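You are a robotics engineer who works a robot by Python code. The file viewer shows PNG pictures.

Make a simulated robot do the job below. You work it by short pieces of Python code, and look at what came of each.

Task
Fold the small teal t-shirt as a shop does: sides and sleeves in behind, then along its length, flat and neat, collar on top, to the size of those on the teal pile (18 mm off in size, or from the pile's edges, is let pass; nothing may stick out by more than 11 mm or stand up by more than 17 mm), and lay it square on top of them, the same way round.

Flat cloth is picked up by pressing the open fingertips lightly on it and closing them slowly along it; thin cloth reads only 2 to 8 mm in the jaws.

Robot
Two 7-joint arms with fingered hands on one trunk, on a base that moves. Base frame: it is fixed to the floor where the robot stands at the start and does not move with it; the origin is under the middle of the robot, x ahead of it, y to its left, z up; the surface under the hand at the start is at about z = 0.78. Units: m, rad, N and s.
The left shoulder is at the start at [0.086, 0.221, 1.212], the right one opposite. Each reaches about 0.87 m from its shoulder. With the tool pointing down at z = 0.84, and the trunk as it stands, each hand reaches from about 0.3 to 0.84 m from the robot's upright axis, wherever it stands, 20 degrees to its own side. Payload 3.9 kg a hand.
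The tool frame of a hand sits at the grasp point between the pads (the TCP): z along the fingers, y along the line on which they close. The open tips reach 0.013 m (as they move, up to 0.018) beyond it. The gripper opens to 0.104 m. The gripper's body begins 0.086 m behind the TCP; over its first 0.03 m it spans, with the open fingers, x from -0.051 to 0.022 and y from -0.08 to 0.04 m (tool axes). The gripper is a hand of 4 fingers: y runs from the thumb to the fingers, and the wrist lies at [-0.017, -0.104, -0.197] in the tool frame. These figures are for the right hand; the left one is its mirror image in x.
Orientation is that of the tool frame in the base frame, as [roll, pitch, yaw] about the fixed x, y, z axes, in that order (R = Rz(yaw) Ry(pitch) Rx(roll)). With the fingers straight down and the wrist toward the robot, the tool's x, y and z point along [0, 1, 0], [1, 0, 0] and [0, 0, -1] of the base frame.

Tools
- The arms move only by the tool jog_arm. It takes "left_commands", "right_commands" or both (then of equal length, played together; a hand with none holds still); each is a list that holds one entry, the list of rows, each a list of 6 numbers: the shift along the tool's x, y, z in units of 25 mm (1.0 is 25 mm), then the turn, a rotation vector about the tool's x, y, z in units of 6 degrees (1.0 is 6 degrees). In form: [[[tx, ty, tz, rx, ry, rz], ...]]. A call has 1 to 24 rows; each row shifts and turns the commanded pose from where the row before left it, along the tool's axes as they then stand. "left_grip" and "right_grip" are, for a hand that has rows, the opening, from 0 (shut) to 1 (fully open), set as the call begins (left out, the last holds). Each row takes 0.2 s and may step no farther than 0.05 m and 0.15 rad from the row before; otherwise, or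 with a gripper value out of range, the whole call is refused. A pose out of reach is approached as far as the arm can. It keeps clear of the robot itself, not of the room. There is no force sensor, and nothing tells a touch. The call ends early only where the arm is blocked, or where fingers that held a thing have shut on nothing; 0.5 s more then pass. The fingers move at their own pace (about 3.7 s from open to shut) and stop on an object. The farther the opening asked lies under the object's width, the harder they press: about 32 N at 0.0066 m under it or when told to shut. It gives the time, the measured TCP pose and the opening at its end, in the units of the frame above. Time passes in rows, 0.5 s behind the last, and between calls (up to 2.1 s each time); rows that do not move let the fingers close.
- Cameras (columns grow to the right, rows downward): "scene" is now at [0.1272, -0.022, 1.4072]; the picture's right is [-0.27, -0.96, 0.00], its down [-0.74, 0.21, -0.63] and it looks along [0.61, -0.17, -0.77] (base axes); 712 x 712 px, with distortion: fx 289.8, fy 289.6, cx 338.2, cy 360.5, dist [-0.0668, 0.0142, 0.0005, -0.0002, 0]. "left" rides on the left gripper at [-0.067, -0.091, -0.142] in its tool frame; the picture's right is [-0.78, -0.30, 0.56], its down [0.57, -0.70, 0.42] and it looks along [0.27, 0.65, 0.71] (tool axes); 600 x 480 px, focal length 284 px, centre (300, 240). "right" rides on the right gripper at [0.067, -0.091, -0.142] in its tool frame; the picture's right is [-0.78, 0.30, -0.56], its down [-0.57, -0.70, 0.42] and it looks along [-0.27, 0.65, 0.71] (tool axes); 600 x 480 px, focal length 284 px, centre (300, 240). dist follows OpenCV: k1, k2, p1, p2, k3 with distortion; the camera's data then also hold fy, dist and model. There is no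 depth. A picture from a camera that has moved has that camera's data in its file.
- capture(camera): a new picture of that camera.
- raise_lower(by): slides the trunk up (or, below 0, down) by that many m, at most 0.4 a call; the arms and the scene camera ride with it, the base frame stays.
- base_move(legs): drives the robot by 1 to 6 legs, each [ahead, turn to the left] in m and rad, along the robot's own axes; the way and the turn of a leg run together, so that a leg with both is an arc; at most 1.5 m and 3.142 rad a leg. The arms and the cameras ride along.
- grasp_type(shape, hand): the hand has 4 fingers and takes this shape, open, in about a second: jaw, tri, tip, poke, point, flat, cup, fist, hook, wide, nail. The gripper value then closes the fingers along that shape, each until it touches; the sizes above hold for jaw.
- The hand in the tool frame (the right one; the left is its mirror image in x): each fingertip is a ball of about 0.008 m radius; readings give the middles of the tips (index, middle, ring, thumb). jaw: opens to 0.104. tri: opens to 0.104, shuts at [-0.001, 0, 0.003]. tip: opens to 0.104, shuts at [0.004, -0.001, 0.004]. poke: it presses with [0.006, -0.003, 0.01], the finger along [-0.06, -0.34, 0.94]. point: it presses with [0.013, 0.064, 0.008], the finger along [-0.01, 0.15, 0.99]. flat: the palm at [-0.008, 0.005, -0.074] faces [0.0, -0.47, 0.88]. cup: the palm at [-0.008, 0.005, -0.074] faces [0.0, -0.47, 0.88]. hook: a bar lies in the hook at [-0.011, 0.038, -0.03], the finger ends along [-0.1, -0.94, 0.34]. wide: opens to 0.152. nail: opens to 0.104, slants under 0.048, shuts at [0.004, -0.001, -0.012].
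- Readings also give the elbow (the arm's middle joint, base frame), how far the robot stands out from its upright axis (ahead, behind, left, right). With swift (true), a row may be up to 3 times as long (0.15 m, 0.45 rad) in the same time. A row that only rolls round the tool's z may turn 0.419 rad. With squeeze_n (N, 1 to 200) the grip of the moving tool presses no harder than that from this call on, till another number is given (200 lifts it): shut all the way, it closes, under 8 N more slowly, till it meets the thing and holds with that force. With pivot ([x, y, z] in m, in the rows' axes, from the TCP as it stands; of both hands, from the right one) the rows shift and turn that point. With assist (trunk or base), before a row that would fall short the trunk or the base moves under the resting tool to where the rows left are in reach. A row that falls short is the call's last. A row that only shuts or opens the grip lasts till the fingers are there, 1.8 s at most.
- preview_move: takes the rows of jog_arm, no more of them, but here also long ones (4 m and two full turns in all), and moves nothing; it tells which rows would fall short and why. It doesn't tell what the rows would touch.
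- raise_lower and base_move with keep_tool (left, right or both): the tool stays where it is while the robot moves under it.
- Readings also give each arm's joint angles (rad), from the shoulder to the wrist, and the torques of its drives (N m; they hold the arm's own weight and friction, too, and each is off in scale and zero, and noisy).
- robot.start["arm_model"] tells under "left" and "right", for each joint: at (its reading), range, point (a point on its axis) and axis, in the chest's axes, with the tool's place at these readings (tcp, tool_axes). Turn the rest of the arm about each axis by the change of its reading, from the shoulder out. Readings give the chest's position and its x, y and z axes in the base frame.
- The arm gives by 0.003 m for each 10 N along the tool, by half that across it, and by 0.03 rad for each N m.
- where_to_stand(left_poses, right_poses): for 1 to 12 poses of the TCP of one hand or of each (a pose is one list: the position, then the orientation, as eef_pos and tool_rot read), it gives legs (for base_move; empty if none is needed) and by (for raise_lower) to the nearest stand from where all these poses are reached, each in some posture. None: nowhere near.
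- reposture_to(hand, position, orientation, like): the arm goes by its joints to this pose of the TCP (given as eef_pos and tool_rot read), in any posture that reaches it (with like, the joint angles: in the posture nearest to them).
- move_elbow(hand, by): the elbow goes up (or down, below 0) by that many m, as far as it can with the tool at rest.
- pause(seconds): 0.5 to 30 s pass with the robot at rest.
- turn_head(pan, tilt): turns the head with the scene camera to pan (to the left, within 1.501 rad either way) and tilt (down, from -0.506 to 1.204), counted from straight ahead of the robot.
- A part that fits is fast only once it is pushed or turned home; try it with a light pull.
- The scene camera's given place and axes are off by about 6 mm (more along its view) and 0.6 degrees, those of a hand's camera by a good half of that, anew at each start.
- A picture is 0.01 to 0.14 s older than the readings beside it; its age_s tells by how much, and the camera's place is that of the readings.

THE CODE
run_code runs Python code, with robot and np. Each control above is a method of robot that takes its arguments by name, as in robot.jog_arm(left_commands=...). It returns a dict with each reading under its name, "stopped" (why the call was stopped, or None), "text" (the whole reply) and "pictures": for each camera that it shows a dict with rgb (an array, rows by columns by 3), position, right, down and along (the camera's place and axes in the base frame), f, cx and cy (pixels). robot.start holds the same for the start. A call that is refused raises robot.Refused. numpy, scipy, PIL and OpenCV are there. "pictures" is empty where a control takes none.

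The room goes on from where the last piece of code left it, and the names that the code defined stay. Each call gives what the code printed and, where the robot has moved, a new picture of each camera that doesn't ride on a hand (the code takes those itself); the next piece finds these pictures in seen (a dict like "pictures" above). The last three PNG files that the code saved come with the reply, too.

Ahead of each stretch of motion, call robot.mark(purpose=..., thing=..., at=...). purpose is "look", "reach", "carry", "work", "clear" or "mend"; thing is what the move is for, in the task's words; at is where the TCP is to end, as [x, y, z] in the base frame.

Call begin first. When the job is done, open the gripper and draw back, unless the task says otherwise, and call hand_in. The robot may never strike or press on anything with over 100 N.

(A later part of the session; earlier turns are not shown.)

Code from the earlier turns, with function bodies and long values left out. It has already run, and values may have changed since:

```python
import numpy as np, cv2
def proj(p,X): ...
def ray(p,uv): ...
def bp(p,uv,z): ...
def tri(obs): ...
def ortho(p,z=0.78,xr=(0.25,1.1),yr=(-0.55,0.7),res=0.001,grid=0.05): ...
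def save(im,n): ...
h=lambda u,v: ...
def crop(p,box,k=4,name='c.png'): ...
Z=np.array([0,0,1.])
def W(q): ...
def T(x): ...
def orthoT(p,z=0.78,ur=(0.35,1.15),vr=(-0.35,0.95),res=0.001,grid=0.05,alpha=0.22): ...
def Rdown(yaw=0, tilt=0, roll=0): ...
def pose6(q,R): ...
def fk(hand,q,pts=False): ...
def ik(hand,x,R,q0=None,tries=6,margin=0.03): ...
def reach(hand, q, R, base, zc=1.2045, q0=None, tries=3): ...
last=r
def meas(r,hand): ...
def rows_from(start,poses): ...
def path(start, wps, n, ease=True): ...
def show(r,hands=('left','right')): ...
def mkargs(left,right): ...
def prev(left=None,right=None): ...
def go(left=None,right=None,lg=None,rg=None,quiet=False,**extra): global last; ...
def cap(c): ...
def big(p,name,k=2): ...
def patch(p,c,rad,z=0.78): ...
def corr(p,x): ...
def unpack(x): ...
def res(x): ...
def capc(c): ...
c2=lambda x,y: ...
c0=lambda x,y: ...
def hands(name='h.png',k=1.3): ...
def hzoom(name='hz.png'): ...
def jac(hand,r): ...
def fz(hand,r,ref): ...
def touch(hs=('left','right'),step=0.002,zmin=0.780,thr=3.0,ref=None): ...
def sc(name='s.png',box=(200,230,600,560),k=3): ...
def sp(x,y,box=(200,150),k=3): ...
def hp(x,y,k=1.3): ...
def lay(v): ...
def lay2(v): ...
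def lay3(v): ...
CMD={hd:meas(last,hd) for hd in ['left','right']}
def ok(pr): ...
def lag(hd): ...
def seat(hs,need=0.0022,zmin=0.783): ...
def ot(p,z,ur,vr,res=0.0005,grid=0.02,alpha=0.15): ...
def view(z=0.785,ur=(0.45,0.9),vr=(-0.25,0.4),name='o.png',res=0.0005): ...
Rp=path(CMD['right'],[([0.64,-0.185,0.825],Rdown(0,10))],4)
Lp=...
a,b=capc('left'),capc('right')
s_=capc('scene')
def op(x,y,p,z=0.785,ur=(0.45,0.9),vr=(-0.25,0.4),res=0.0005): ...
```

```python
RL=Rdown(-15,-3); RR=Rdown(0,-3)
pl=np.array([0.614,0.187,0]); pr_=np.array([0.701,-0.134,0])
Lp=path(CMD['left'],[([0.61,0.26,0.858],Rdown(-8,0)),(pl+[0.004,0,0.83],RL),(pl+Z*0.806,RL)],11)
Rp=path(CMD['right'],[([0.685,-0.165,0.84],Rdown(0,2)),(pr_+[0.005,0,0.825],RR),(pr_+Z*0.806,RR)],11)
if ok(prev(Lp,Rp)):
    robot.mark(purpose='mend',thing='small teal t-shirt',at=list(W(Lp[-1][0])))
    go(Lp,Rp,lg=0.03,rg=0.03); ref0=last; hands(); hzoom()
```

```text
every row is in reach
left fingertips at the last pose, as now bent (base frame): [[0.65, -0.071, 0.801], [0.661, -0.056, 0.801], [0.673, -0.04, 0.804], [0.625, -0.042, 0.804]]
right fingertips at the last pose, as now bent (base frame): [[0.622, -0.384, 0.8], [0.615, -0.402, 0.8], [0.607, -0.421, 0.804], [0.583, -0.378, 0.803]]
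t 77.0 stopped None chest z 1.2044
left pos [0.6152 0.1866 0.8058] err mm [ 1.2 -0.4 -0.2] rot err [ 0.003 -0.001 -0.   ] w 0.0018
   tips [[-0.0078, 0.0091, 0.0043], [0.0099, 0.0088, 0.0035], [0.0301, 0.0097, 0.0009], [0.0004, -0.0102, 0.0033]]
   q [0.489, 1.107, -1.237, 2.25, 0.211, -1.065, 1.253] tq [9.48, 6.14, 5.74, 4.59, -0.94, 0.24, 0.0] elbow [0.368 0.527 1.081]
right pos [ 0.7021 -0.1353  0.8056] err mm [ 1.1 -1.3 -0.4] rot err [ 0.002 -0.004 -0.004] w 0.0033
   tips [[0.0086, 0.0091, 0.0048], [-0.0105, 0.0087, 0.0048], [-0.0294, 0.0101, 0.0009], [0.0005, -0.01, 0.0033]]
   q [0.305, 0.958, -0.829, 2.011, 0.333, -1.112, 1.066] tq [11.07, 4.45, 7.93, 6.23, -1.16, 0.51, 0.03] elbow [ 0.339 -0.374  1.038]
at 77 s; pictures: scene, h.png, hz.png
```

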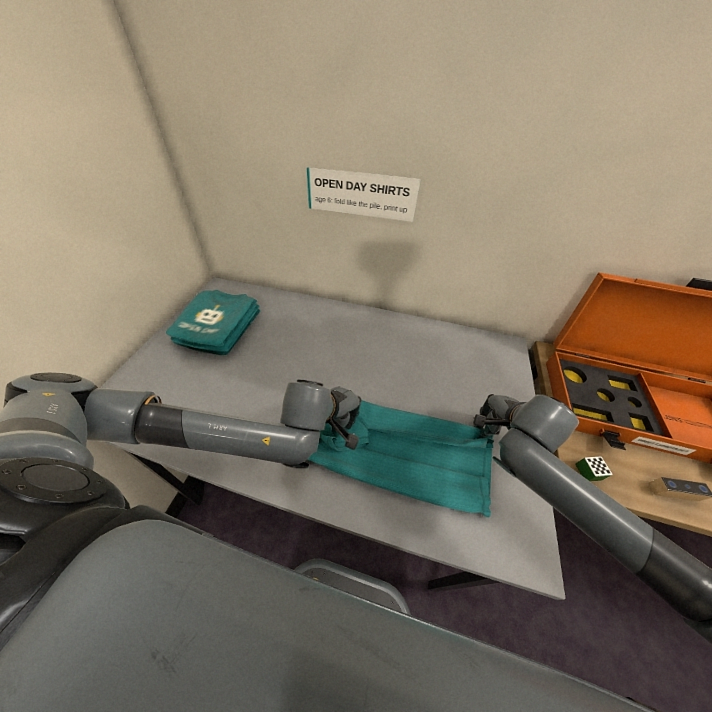

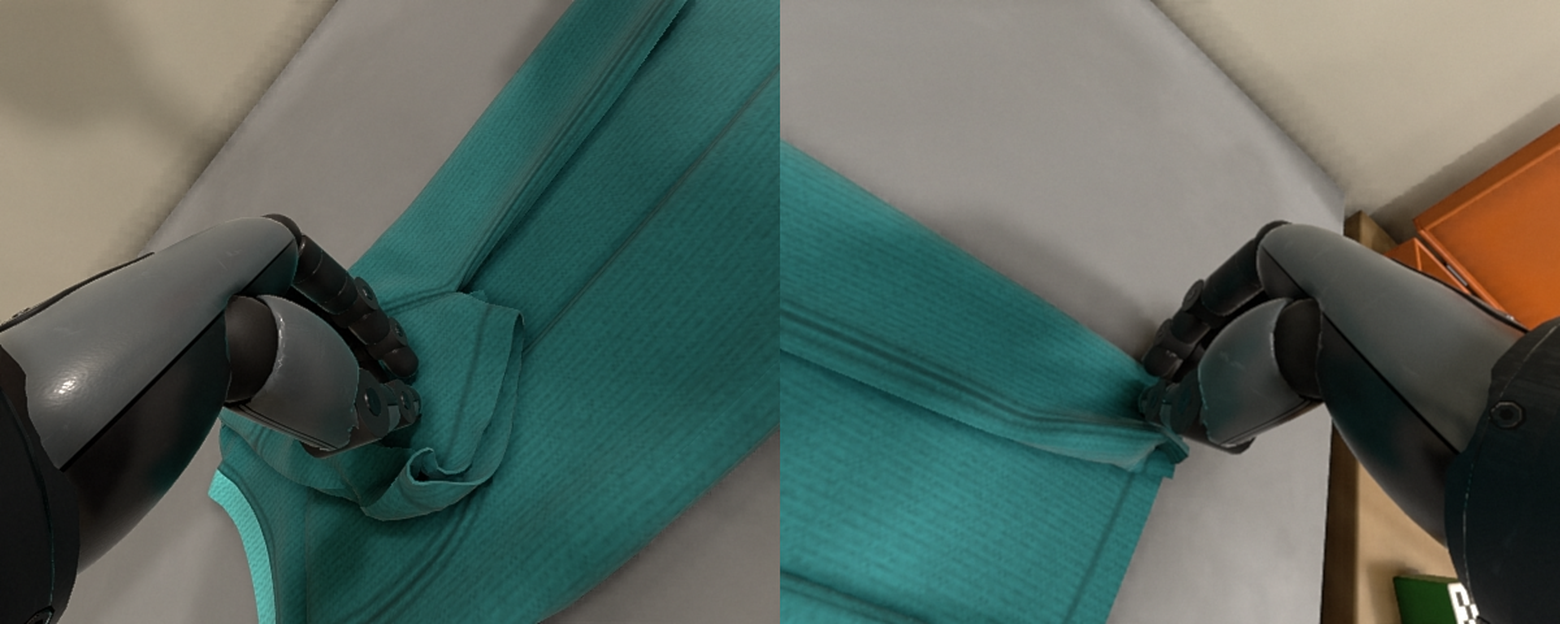

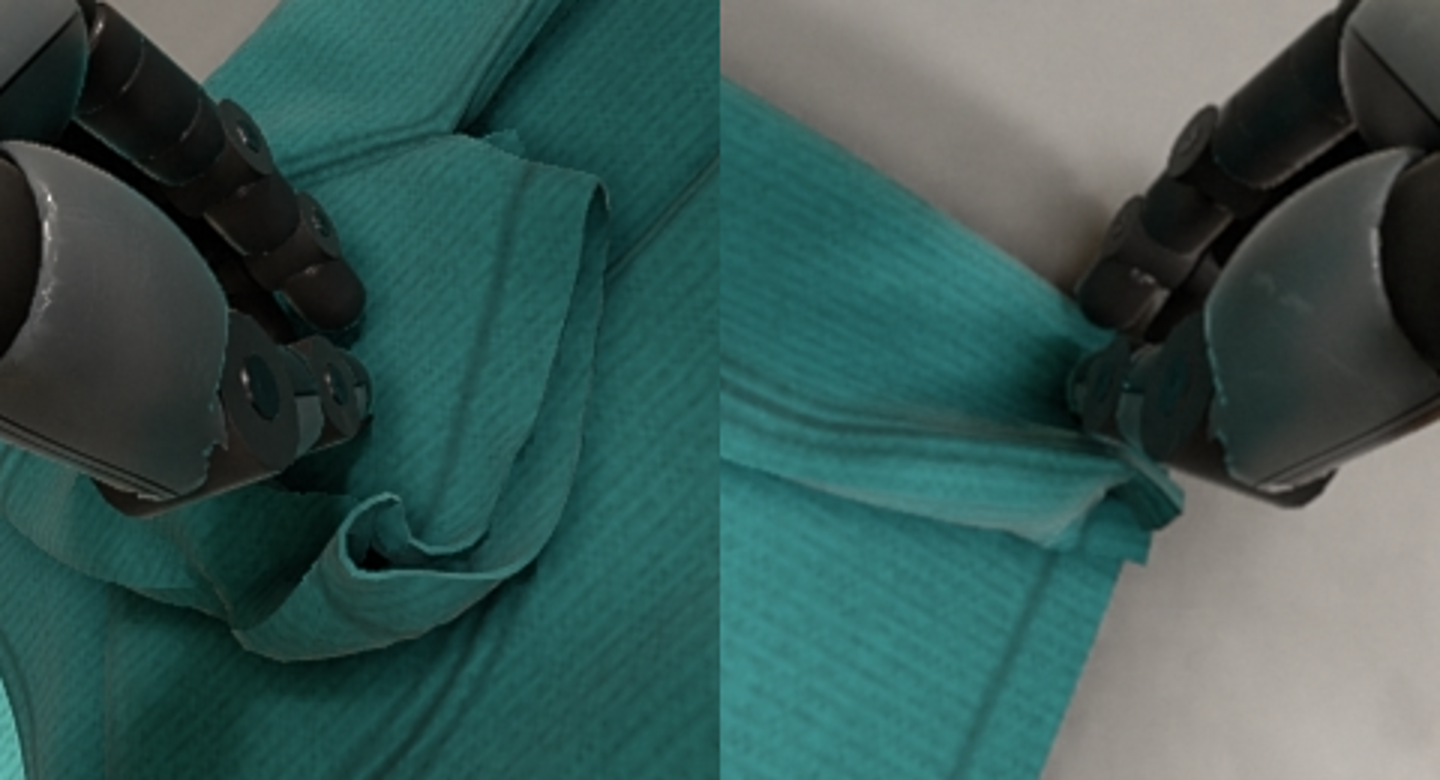

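```python
a2,b2=capc('left'),capc('right')
zl=lambda x,y:np.array([200+x/3-0.33,180+y/3-0.33]); zr=lambda x,y:np.array([160+(x-720)/3-0.33,180+y/3-0.33])
l4=lambda x,y:np.array([310+x/4-0.37,80+y/4-0.37]); r4=lambda x,y:np.array([x/4-0.37,100+y/4-0.37])
for o in [[(a,l4(897,490)),(a2,zl(342,545))],[(a,l4(645,635)),(a2,zl(236,630))],[(a,l4(1025,150)),(a2,zl(452,135))],[(b,r4(980,535)),(b2,zr(1118,455))],[(b,r4(1008,662)),(b2,zr(1147,561))],[(b,r4(915,652)),(b2,zr(1062,548))]]:
    X,e=tri(o); print(np.round(T(X),3),e)
```

```text
[0.575 0.197 0.815] [array([0.6, 0.4]), array([-0.6, -0.5])]
[0.586 0.232 0.799] [array([0.6, 0.5]), array([-0.6, -0.5])]
[0.629 0.13  0.795] [array([-0.3, -0.3]), array([0.3, 0.3])]
[ 0.679 -0.138  0.807] [array([ 0.5, -0. ]), array([-0.6,  0. ])]
[ 0.667 -0.156  0.797] [array([ 1.6, -0.2]), array([-2. ,  0.2])]
[ 0.663 -0.141  0.789] [array([ 1.4, -0.1]), array([-1.7,  0.1])]
at 77 s; pictures: none, as the robot has not moved
```

```python
pl=np.array([0.614,0.19,0.794]); pr_=np.array([0.699,-0.135,0.793])
go(path(CMD['left'],[(pl,RL)],3),path(CMD['right'],[(pr_,RR)],3))
seat(['left','right'],need=0.0015)
pl,pr_=CMD['left'][0],CMD['right'][0]
n=14
Lp=[(pl-RL[:,1]*min(0.0385,0.00281*i),RL) for i in range(1,n+1)]
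Rp=[(pr_-RR[:,1]*min(0.031,0.00281*i),RR) for i in range(1,n+1)]
robot.mark(purpose='mend',thing='small teal t-shirt',at=list(W(Lp[-1][0])))
go(Lp,Rp,lg=0.77,rg=0.63); hands(); hzoom(); s_=view()
```

```text
t 78.0 stopped None chest z 1.2045
left pos [0.6154 0.1883 0.7977] err mm [ 1.4 -1.7  3.7] rot err [ 0.    -0.007 -0.002] w 0.003
   tips [[-0.0078, 0.0091, 0.0043], [0.0112, 0.0092, 0.0033], [0.0301, 0.0097, 0.0009], [0.0004, -0.0102, 0.0033]]
   q [0.473, 1.1, -1.241, 2.225, 0.185, -1.04, 1.257] tq [6.22, 8.03, 3.49, 3.16, -0.1, -0.38, -0.13] elbow [0.365 0.526 1.078]
right pos [ 0.6998 -0.1363  0.7949] err mm [ 0.8 -1.3  1.9] rot err [ 0.002 -0.007 -0.002] w 0.0034
   tips [[0.0086, 0.0091, 0.0048], [-0.0105, 0.0087, 0.0048], [-0.0294, 0.0101, 0.0009], [0.0005, -0.01, 0.0033]]
   q [0.29, 0.948, -0.838, 1.99, 0.309, -1.087, 1.07] tq [9.35, 5.06, 5.88, 4.99, -0.53, -0.03, -0.02] elbow [ 0.335 -0.372  1.034]
{'left': (np.float64(0.794), np.float64(0.0037)), 'right': (np.float64(0.793), np.float64(0.0019))}
t 81.3 stopped None chest z 1.2044
left pos [0.5792 0.199  0.7988] err mm [ 2.3 -1.   2.8] rot err [-0.    -0.013 -0.   ] w 0.0555
   tips [[-0.0093, 0.0358, 0.0048], [0.0111, 0.0402, 0.0038], [0.0324, 0.0319, -0.0004], [-0.0005, -0.033, 0.0024]]
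   q [0.377, 1.171, -1.246, 2.321, 0.082, -1.042, 1.299] tq [4.9, 7.21, 2.45, 4.01, 0.22, -0.18, -0.12] elbow [0.339 0.541 1.085]
right pos [ 0.6692 -0.1365  0.795 ] err mm [ 1.2 -1.5  0.4] rot err [-0.    -0.007 -0.002] w 0.0672
   tips [[0.0096, 0.0391, 0.004], [-0.0114, 0.0398, 0.004], [-0.033, 0.04, 0.001], [-0.0001, -0.0417, 0.0033]]
   q [0.208, 0.99, -0.827, 2.084, 0.251, -1.1, 1.107] tq [8.05, 5.16, 5.99, 5.98, -0.56, 0.1, 0.05] elbow [ 0.313 -0.381  1.036]
at 81 s; pictures: scene, h.png, hz.png, o.png
```

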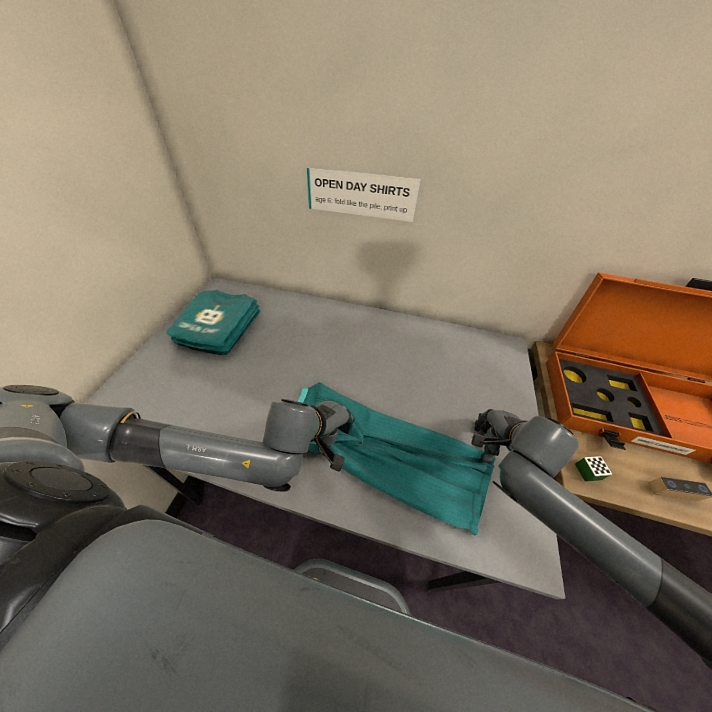

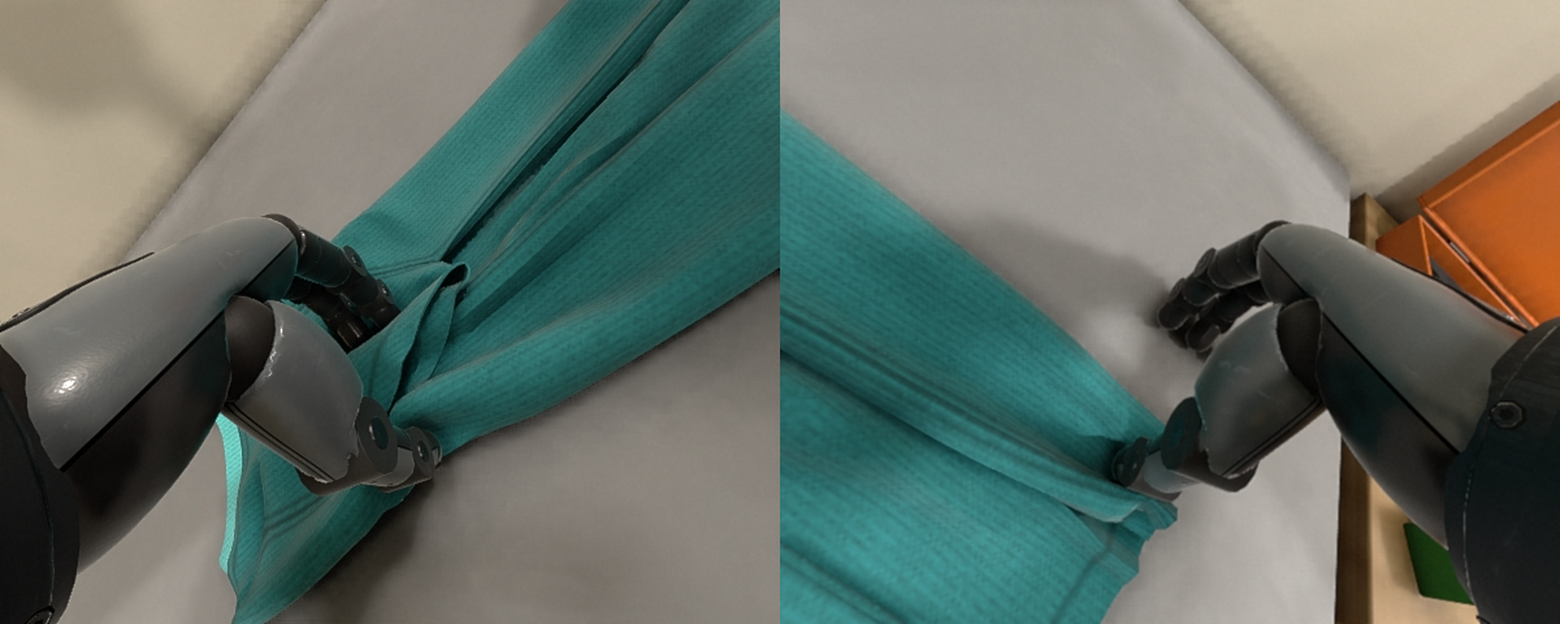

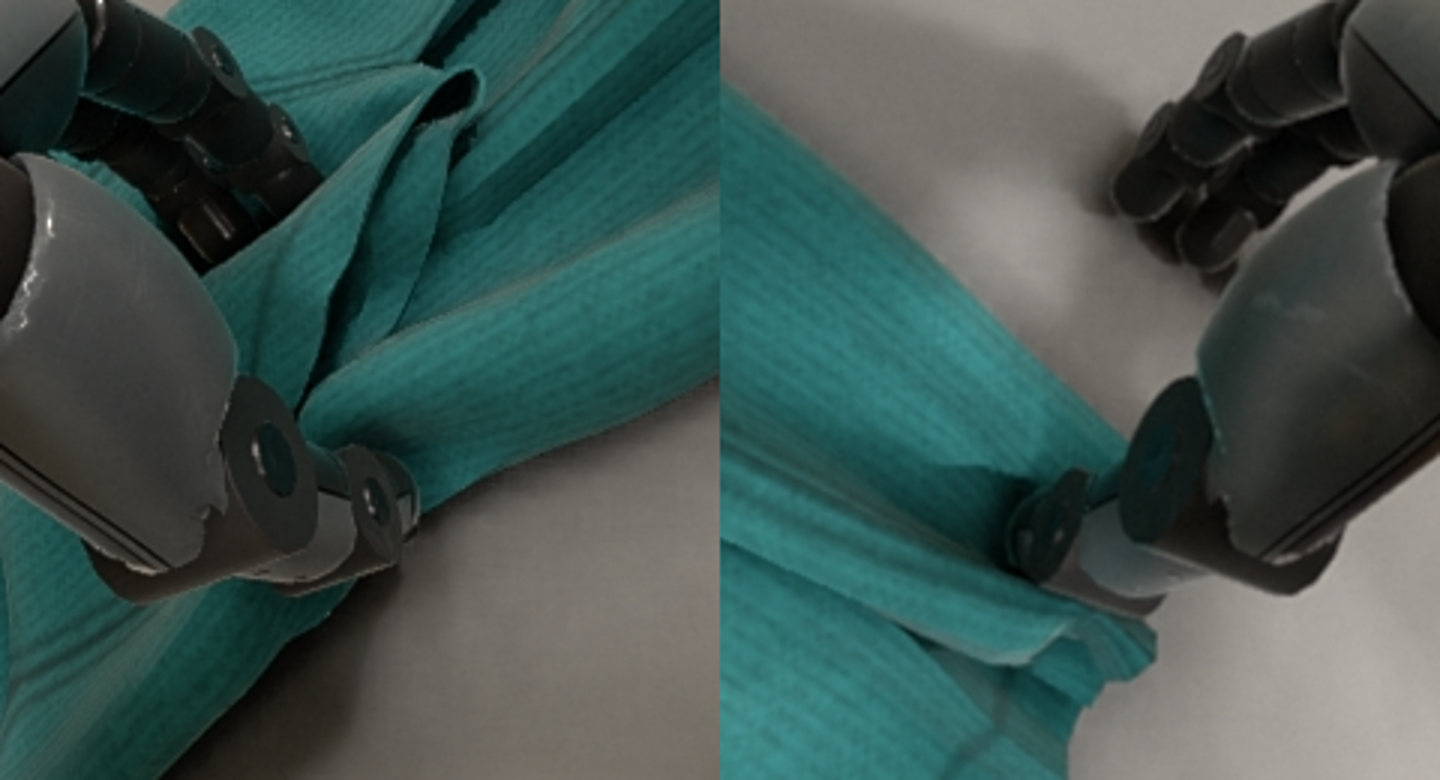

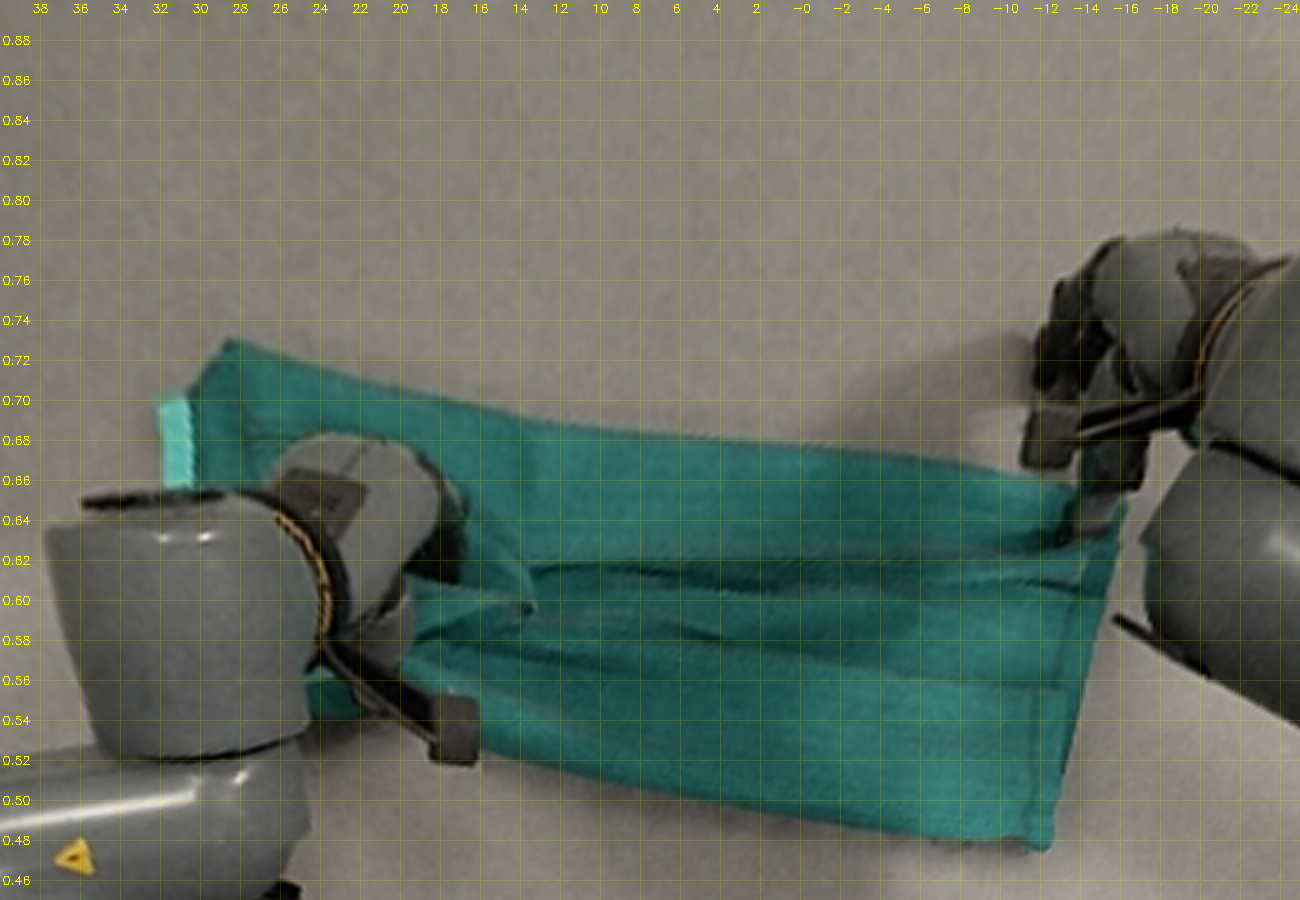

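```python
print(last['text'])
a,b=capc('left'),capc('right'); big(a,'l.png',2.2); sc(box=(240,340,560,560),k=4);
```

```text
t: 81.3
left_eef_pos: [0.6117, -0.0293, 0.7988]
left_tool_rot: [-3.102, -0.003, 0.93]
left_gripper_width: 0.0555
left_shape: jaw
left_fingertips: [[-0.0093, 0.0358, 0.0048], [0.0111, 0.0402, 0.0038], [0.0324, 0.0319, -0.0004], [-0.0005, -0.033, 0.0024]]
left_joint angles: [0.377, 1.171, -1.246, 2.321, 0.082, -1.042, 1.299]
left_joint torques: [4.9, 7.21, 2.45, 4.01, 0.22, -0.18, -0.12]
left_elbow: [0.5148, 0.3769, 1.0848]
right_eef_pos: [0.5713, -0.3743, 0.795]
right_tool_rot: [-3.096, 0.0, 1.19]
right_gripper_width: 0.0672
right_shape: jaw
right_fingertips: [[0.0096, 0.0391, 0.004], [-0.0114, 0.0398, 0.004], [-0.033, 0.04, 0.001], [-0.0001, -0.0417, 0.0033]]
right_joint angles: [0.208, 0.99, -0.827, 2.084, 0.251, -1.1, 1.107]
right_joint torques: [8.05, 5.16, 5.99, 5.98, -0.56, 0.1, 0.05]
right_elbow: [0.1502, -0.4698, 1.0361]
left joints allow a turn about the tool's z of: [1.047, -1.047]
right joints allow a turn about the tool's z of: [1.222, -4.014]
trunk travel left (down, up): [-0.657, 0.283]
robot x, y, heading: [0.1844, -0.0001, -0.38]
stands out: [0.57, 0.24, 0.54, 0.52]
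chest position: [0.1858, 0.0, 1.2044]
chest axes: [[0.9271, -0.3747, 0.0007], [0.3747, 0.9271, 0.0001], [-0.0007, 0.0002, 1.0]]
head pan, tilt: [0.3, 0.85]
at 81 s; pictures: l.png, s.png
```

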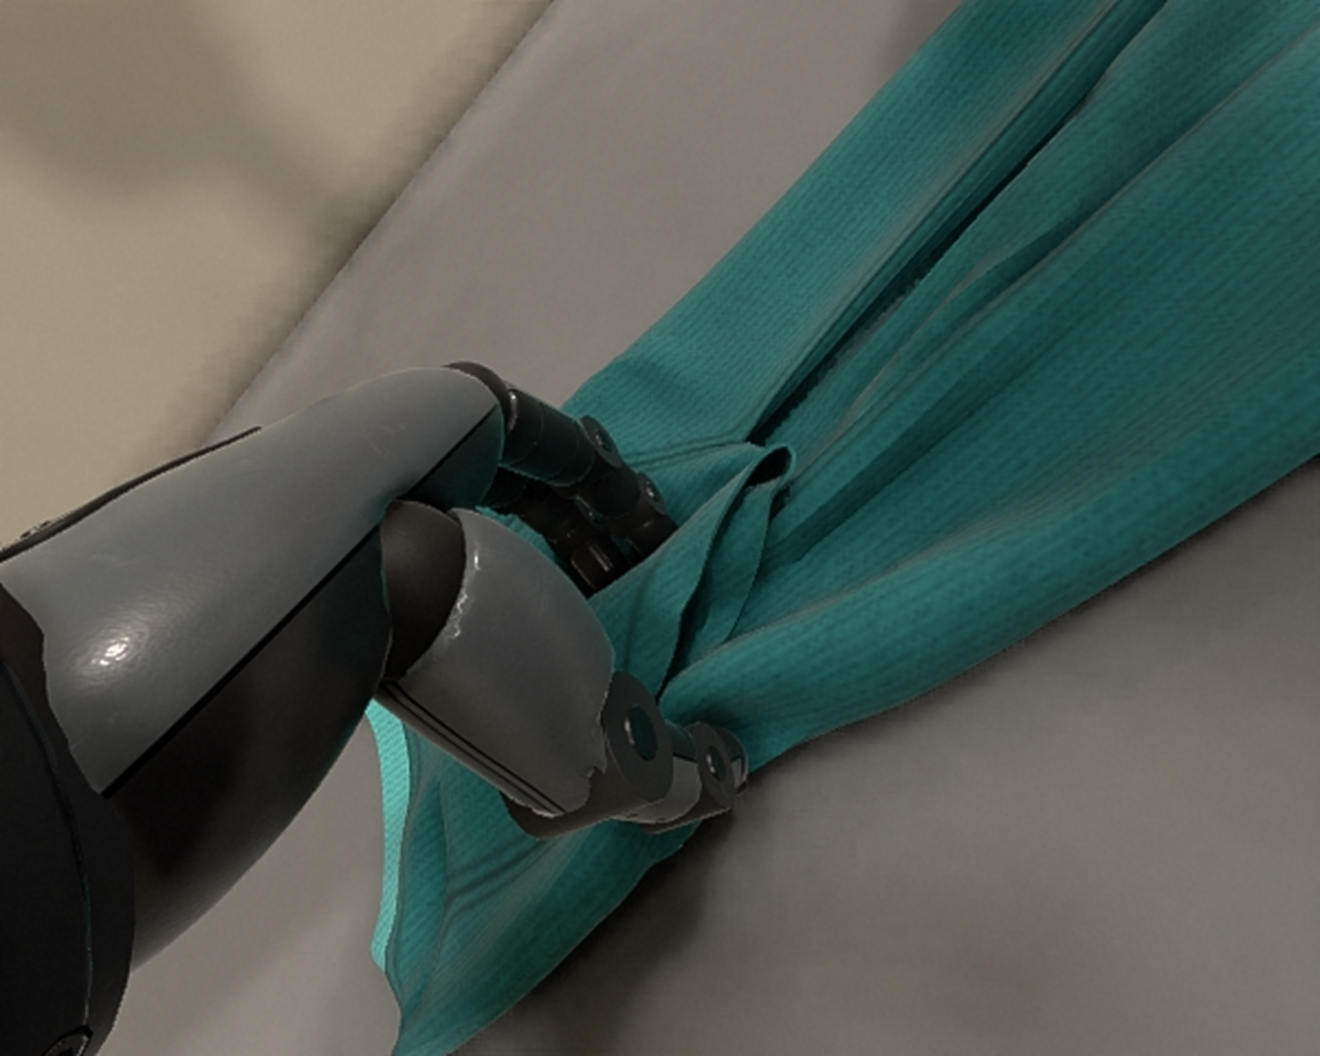

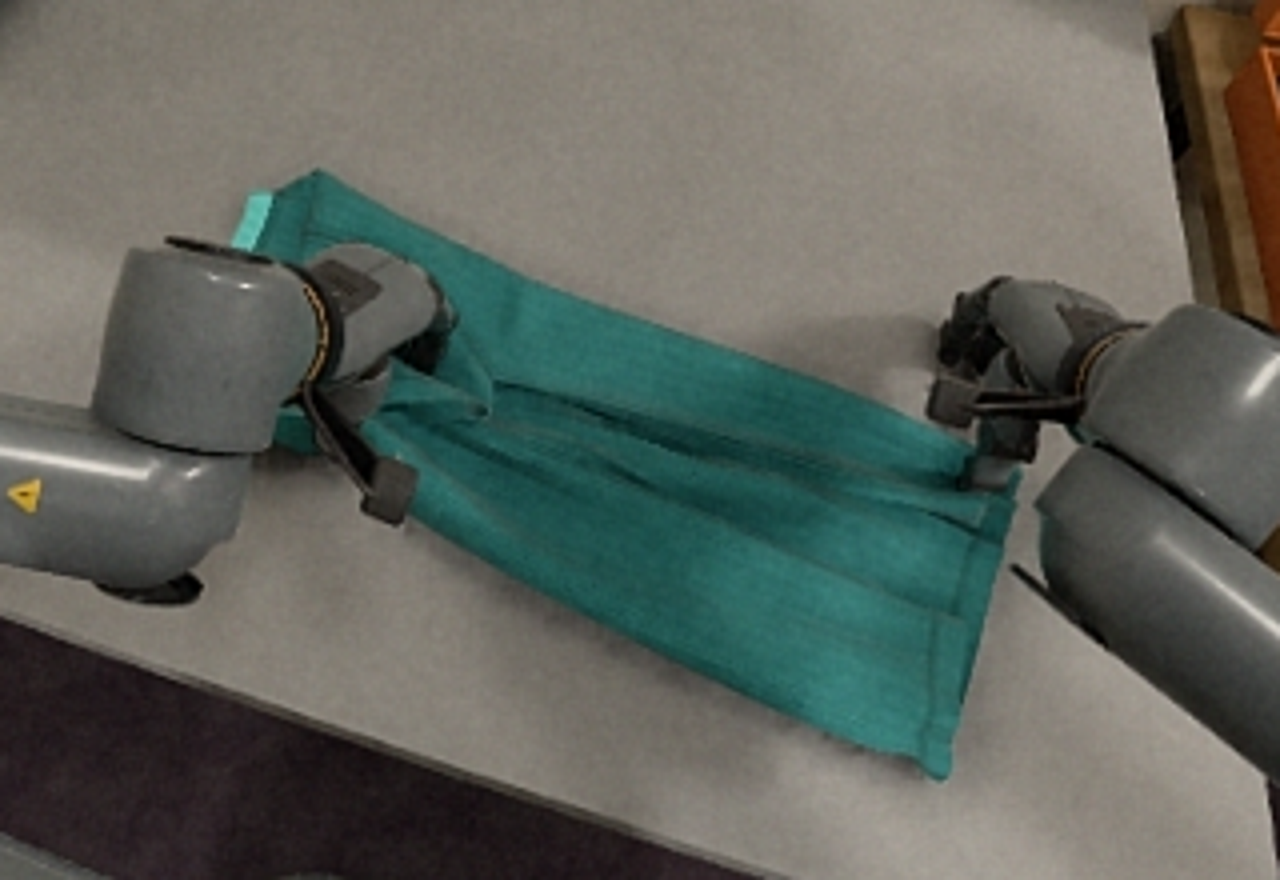

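```python
pl=CMD['left'][0].copy(); pr_=CMD['right'][0].copy()
Lp=path(CMD['left'],[([pl[0]+0.003,pl[1]-0.001,0.7962],Rdown(-15,0)),([pl[0]+0.012,pl[1]-0.003,0.7962],Rdown(-15,0))],10)
Rp=path(CMD['right'],[([pr_[0]+0.002,pr_[1],0.7935],Rdown(0,1)),([pr_[0]+0.055,pr_[1]-0.003,0.7935],Rdown(0,1))],10)
robot.mark(purpose='mend',thing='small teal t-shirt',at=list(W(Lp[-1][0])))
go(Lp,Rp,lg=1.0); hands(); s_=view()
```

```text
t 83.9 stopped None chest z 1.2042
left pos [0.5893 0.1967 0.7973] err mm [ 0.5 -0.2  1.1] rot err [ 0.002 -0.004 -0.003] w 0.1037
   tips [[-0.0122, 0.0597, 0.0034], [0.0109, 0.0595, 0.004], [0.0343, 0.06, 0.0009], [-0.0001, -0.059, 0.0003]]
   q [0.365, 1.154, -1.237, 2.29, 0.028, -1.012, 1.311] tq [8.1, 7.15, 4.99, 4.55, -0.48, 0.19, -0.11] elbow [0.337 0.539 1.079]
right pos [ 0.7227 -0.139   0.7958] err mm [-0.3 -1.   2.3] rot err [-0.002  0.007 -0.002] w 0.0673
   tips [[0.0096, 0.0391, 0.004], [-0.0111, 0.0405, 0.0037], [-0.033, 0.04, 0.001], [0.0002, -0.0404, 0.0034]]
   q [0.311, 0.923, -0.838, 1.929, 0.262, -1.035, 1.073] tq [10.77, 4.32, 6.21, 4.04, -0.95, 0.19, 0.01] elbow [ 0.342 -0.367  1.03 ]
at 84 s; pictures: scene, h.png, o.png
```

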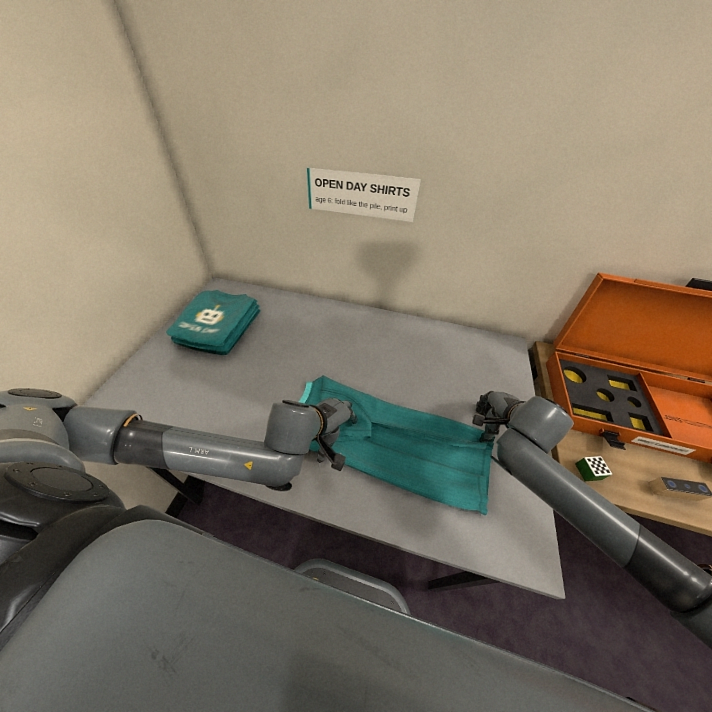

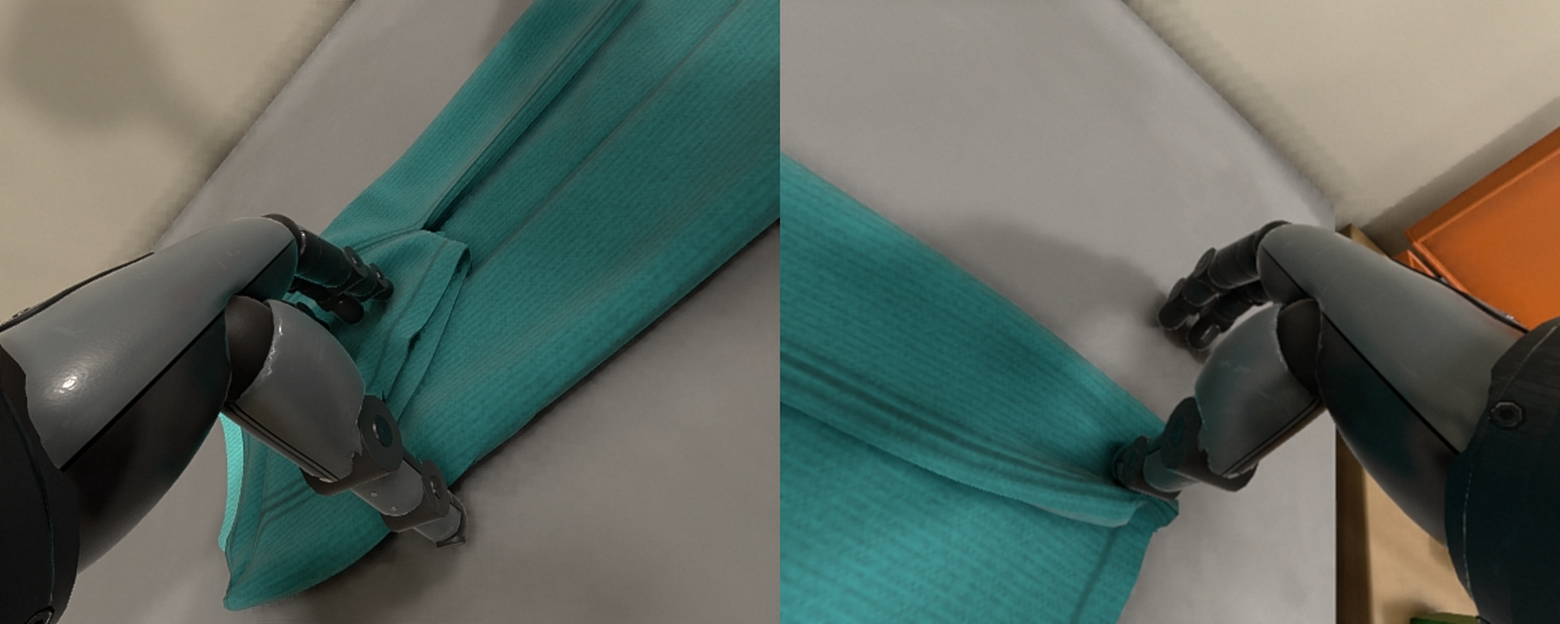

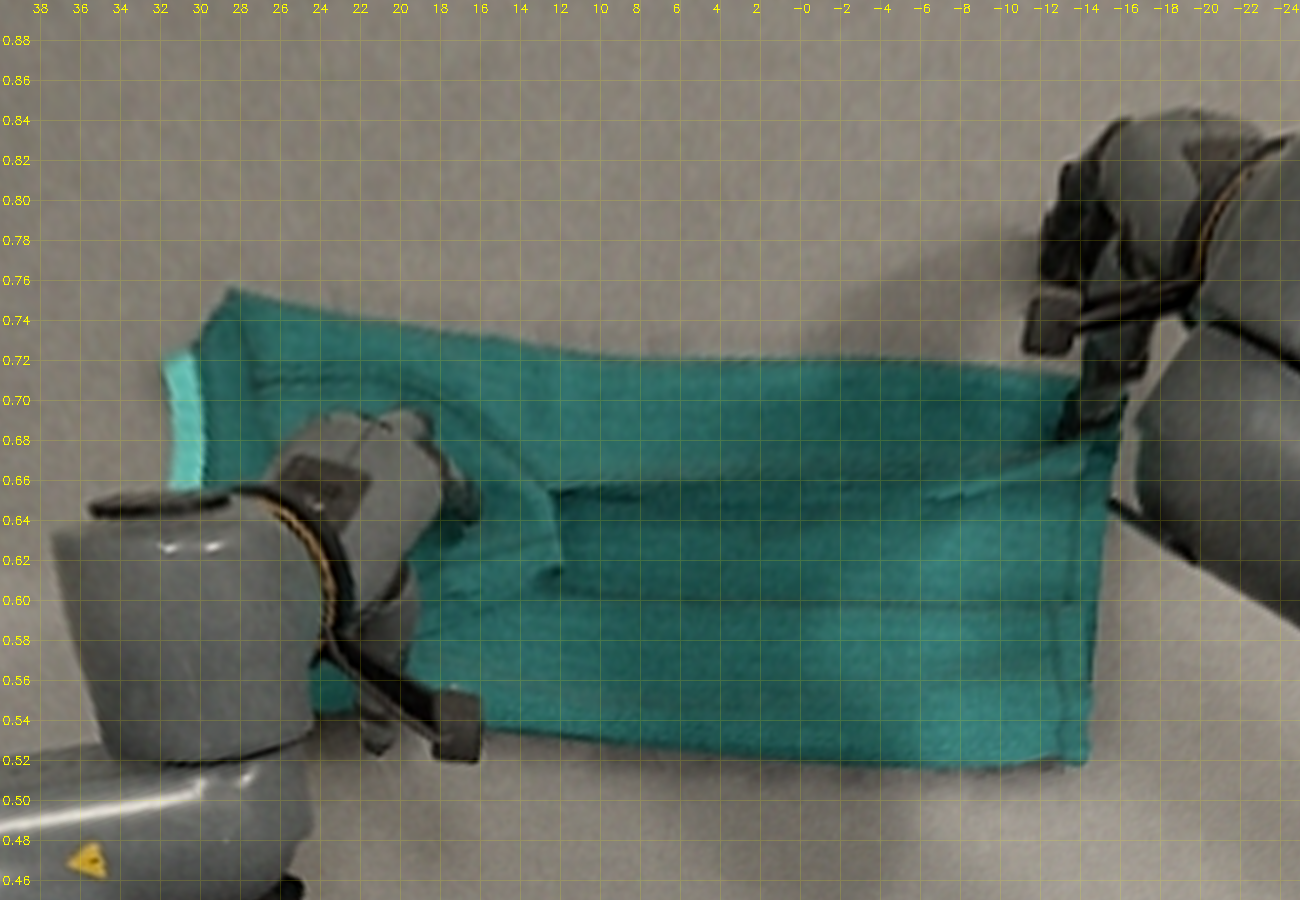

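```python
pr_=CMD['right'][0].copy()
robot.mark(purpose='mend',thing='small teal t-shirt',at=list(W([0.69,-0.139,0.8005])))
go(None,[([pr_[0],pr_[1],0.8005],Rdown(0,0))],quiet=True)
Rp=path(CMD['right'],[([0.688,-0.138,0.7985],Rdown(0,0))],8)
go(None,Rp,rg=1.0); hands(); s_=view()
```

```text
t 86.7 stopped None chest z 1.2033
left pos [0.5902 0.1967 0.7971] err mm [ 1.3 -0.3  0.9] rot err [ 0.002 -0.004 -0.003] w 0.1034
   tips [[-0.0124, 0.0587, 0.0033], [0.012, 0.06, 0.0025], [0.0343, 0.06, 0.0009], [-0.0001, -0.059, 0.0003]]
   q [0.365, 1.155, -1.237, 2.292, 0.028, -1.012, 1.311] tq [7.89, 6.54, 4.59, 4.64, -0.44, 0.12, -0.1] elbow [0.338 0.539 1.079]
right pos [ 0.6891 -0.1396  0.7973] err mm [ 1.1 -1.6 -1.2] rot err [ 0.002 -0.002 -0.002] w 0.1016
   tips [[0.0121, 0.0591, 0.0026], [-0.0105, 0.0603, 0.0042], [-0.0355, 0.0604, -0.0002], [-0.0003, -0.0599, 0.0012]]
   q [0.232, 0.986, -0.833, 2.044, 0.225, -1.054, 1.119] tq [10.14, 5.14, 7.98, 6.69, -1.04, 0.5, 0.03] elbow [ 0.32  -0.38   1.036]
at 87 s; pictures: scene, h.png, o.png
```

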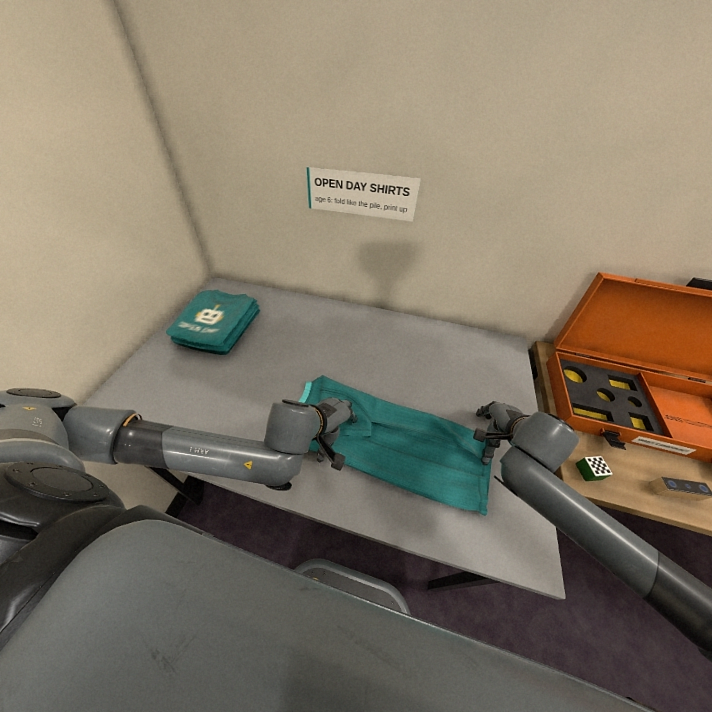

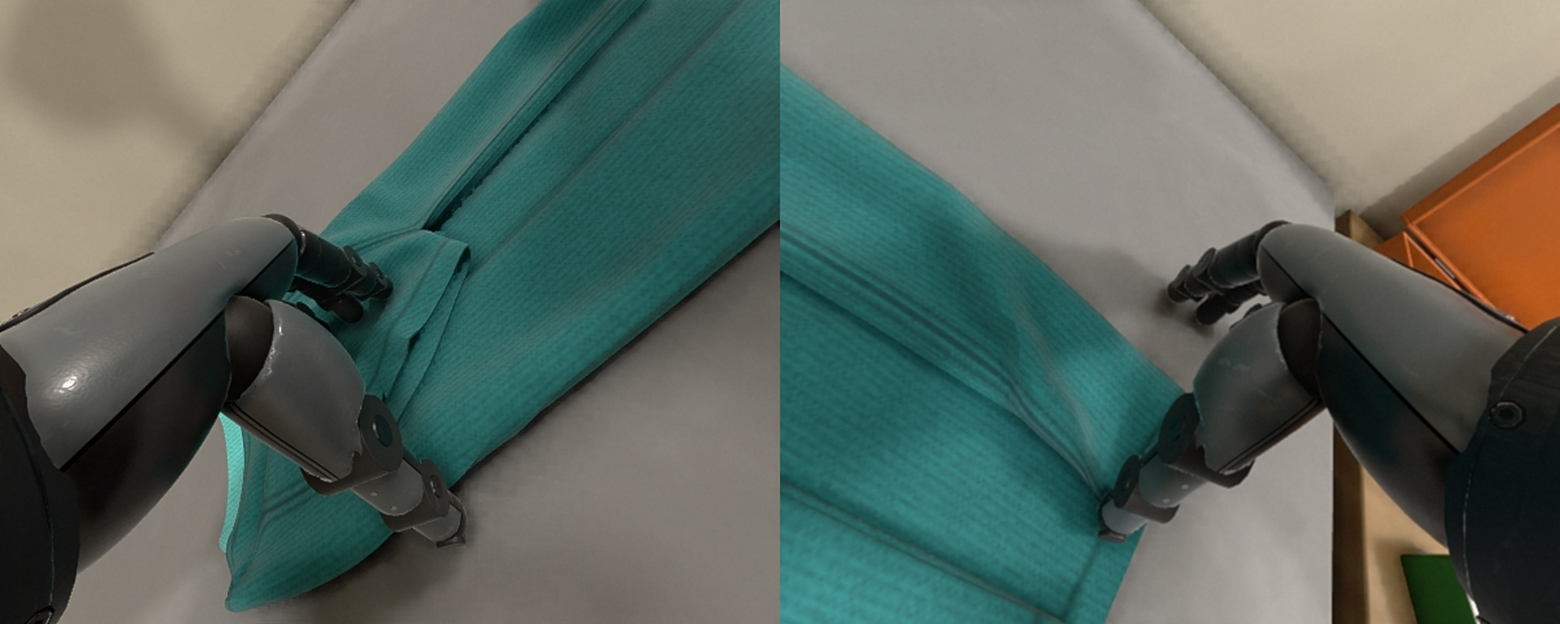

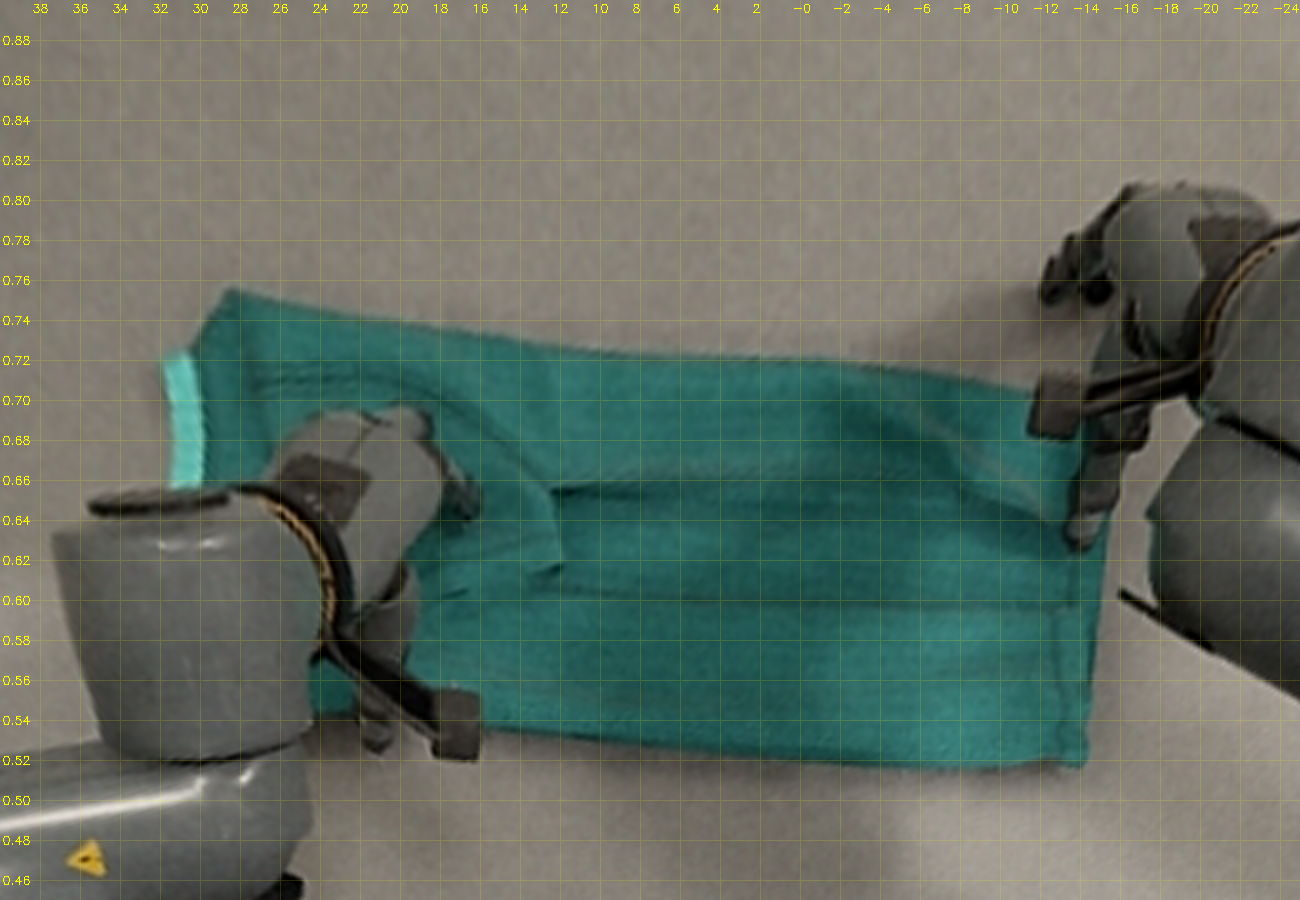

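```python
pl=CMD['left'][0].copy(); pr_=CMD['right'][0].copy()
Lp=path(CMD['left'],[(pl+Z*0.03,Rdown(-15,0)),([0.64,0.16,0.87],Rdown(-35,0)),([0.70,0.05,0.90],Rdown(-60,0))],12)
Rp=path(CMD['right'],[(pr_+[0.012,0,0.002],Rdown(0,0)),(pr_+[0.016,0,0.03],Rdown(0,0)),([0.66,-0.17,0.86],Rdown(25,0)),([0.59,-0.19,0.87],Rdown(55,0))],12)
if ok(prev(Lp,Rp)):
    robot.mark(purpose='reach',thing='hem of the small teal t-shirt',at=list(W(Lp[-1][0])))
    go(Lp,Rp); hands(); s_=view()
```

```text
every row is in reach
left fingertips at the last pose, as now bent (base frame): [[0.666, -0.273, 0.897], [0.689, -0.271, 0.897], [0.713, -0.267, 0.899], [0.661, -0.154, 0.899]]
right fingertips at the last pose, as now bent (base frame): [[0.521, -0.354, 0.866], [0.535, -0.372, 0.865], [0.548, -0.392, 0.869], [0.428, -0.429, 0.868]]
t 89.6 stopped None chest z 1.2047
left pos [0.7007 0.0496 0.8999] err mm [ 0.7 -0.4 -0.1] rot err [0.007 0.001 0.   ] w 0.104
   tips [[-0.0124, 0.0587, 0.0033], [0.0113, 0.0597, 0.0037], [0.0343, 0.06, 0.0009], [-0.0001, -0.059, 0.0003]]
   q [1.059, 0.883, -1.29, 1.981, 1.031, -0.82, 0.367] tq [15.35, 5.76, 8.85, 2.53, -0.65, 0.84, 0.03] elbow [0.492 0.452 1.141]
right pos [ 0.5905 -0.1914  0.8691] err mm [ 0.5 -1.4 -0.9] rot err [-0.001 -0.003  0.003] w 0.1016
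   tips [[0.0121, 0.0591, 0.0026], [-0.0105, 0.0603, 0.0042], [-0.0355, 0.0604, -0.0002], [-0.0003, -0.0599, 0.0012]]
   q [0.257, 1.749, -0.768, 2.358, 1.503, -0.443, -0.276] tq [7.73, 7.83, 7.83, 1.28, -0.45, 0.87, 0.06] elbow [ 0.281 -0.441  1.243]
at 90 s; pictures: scene, h.png, o.png
```

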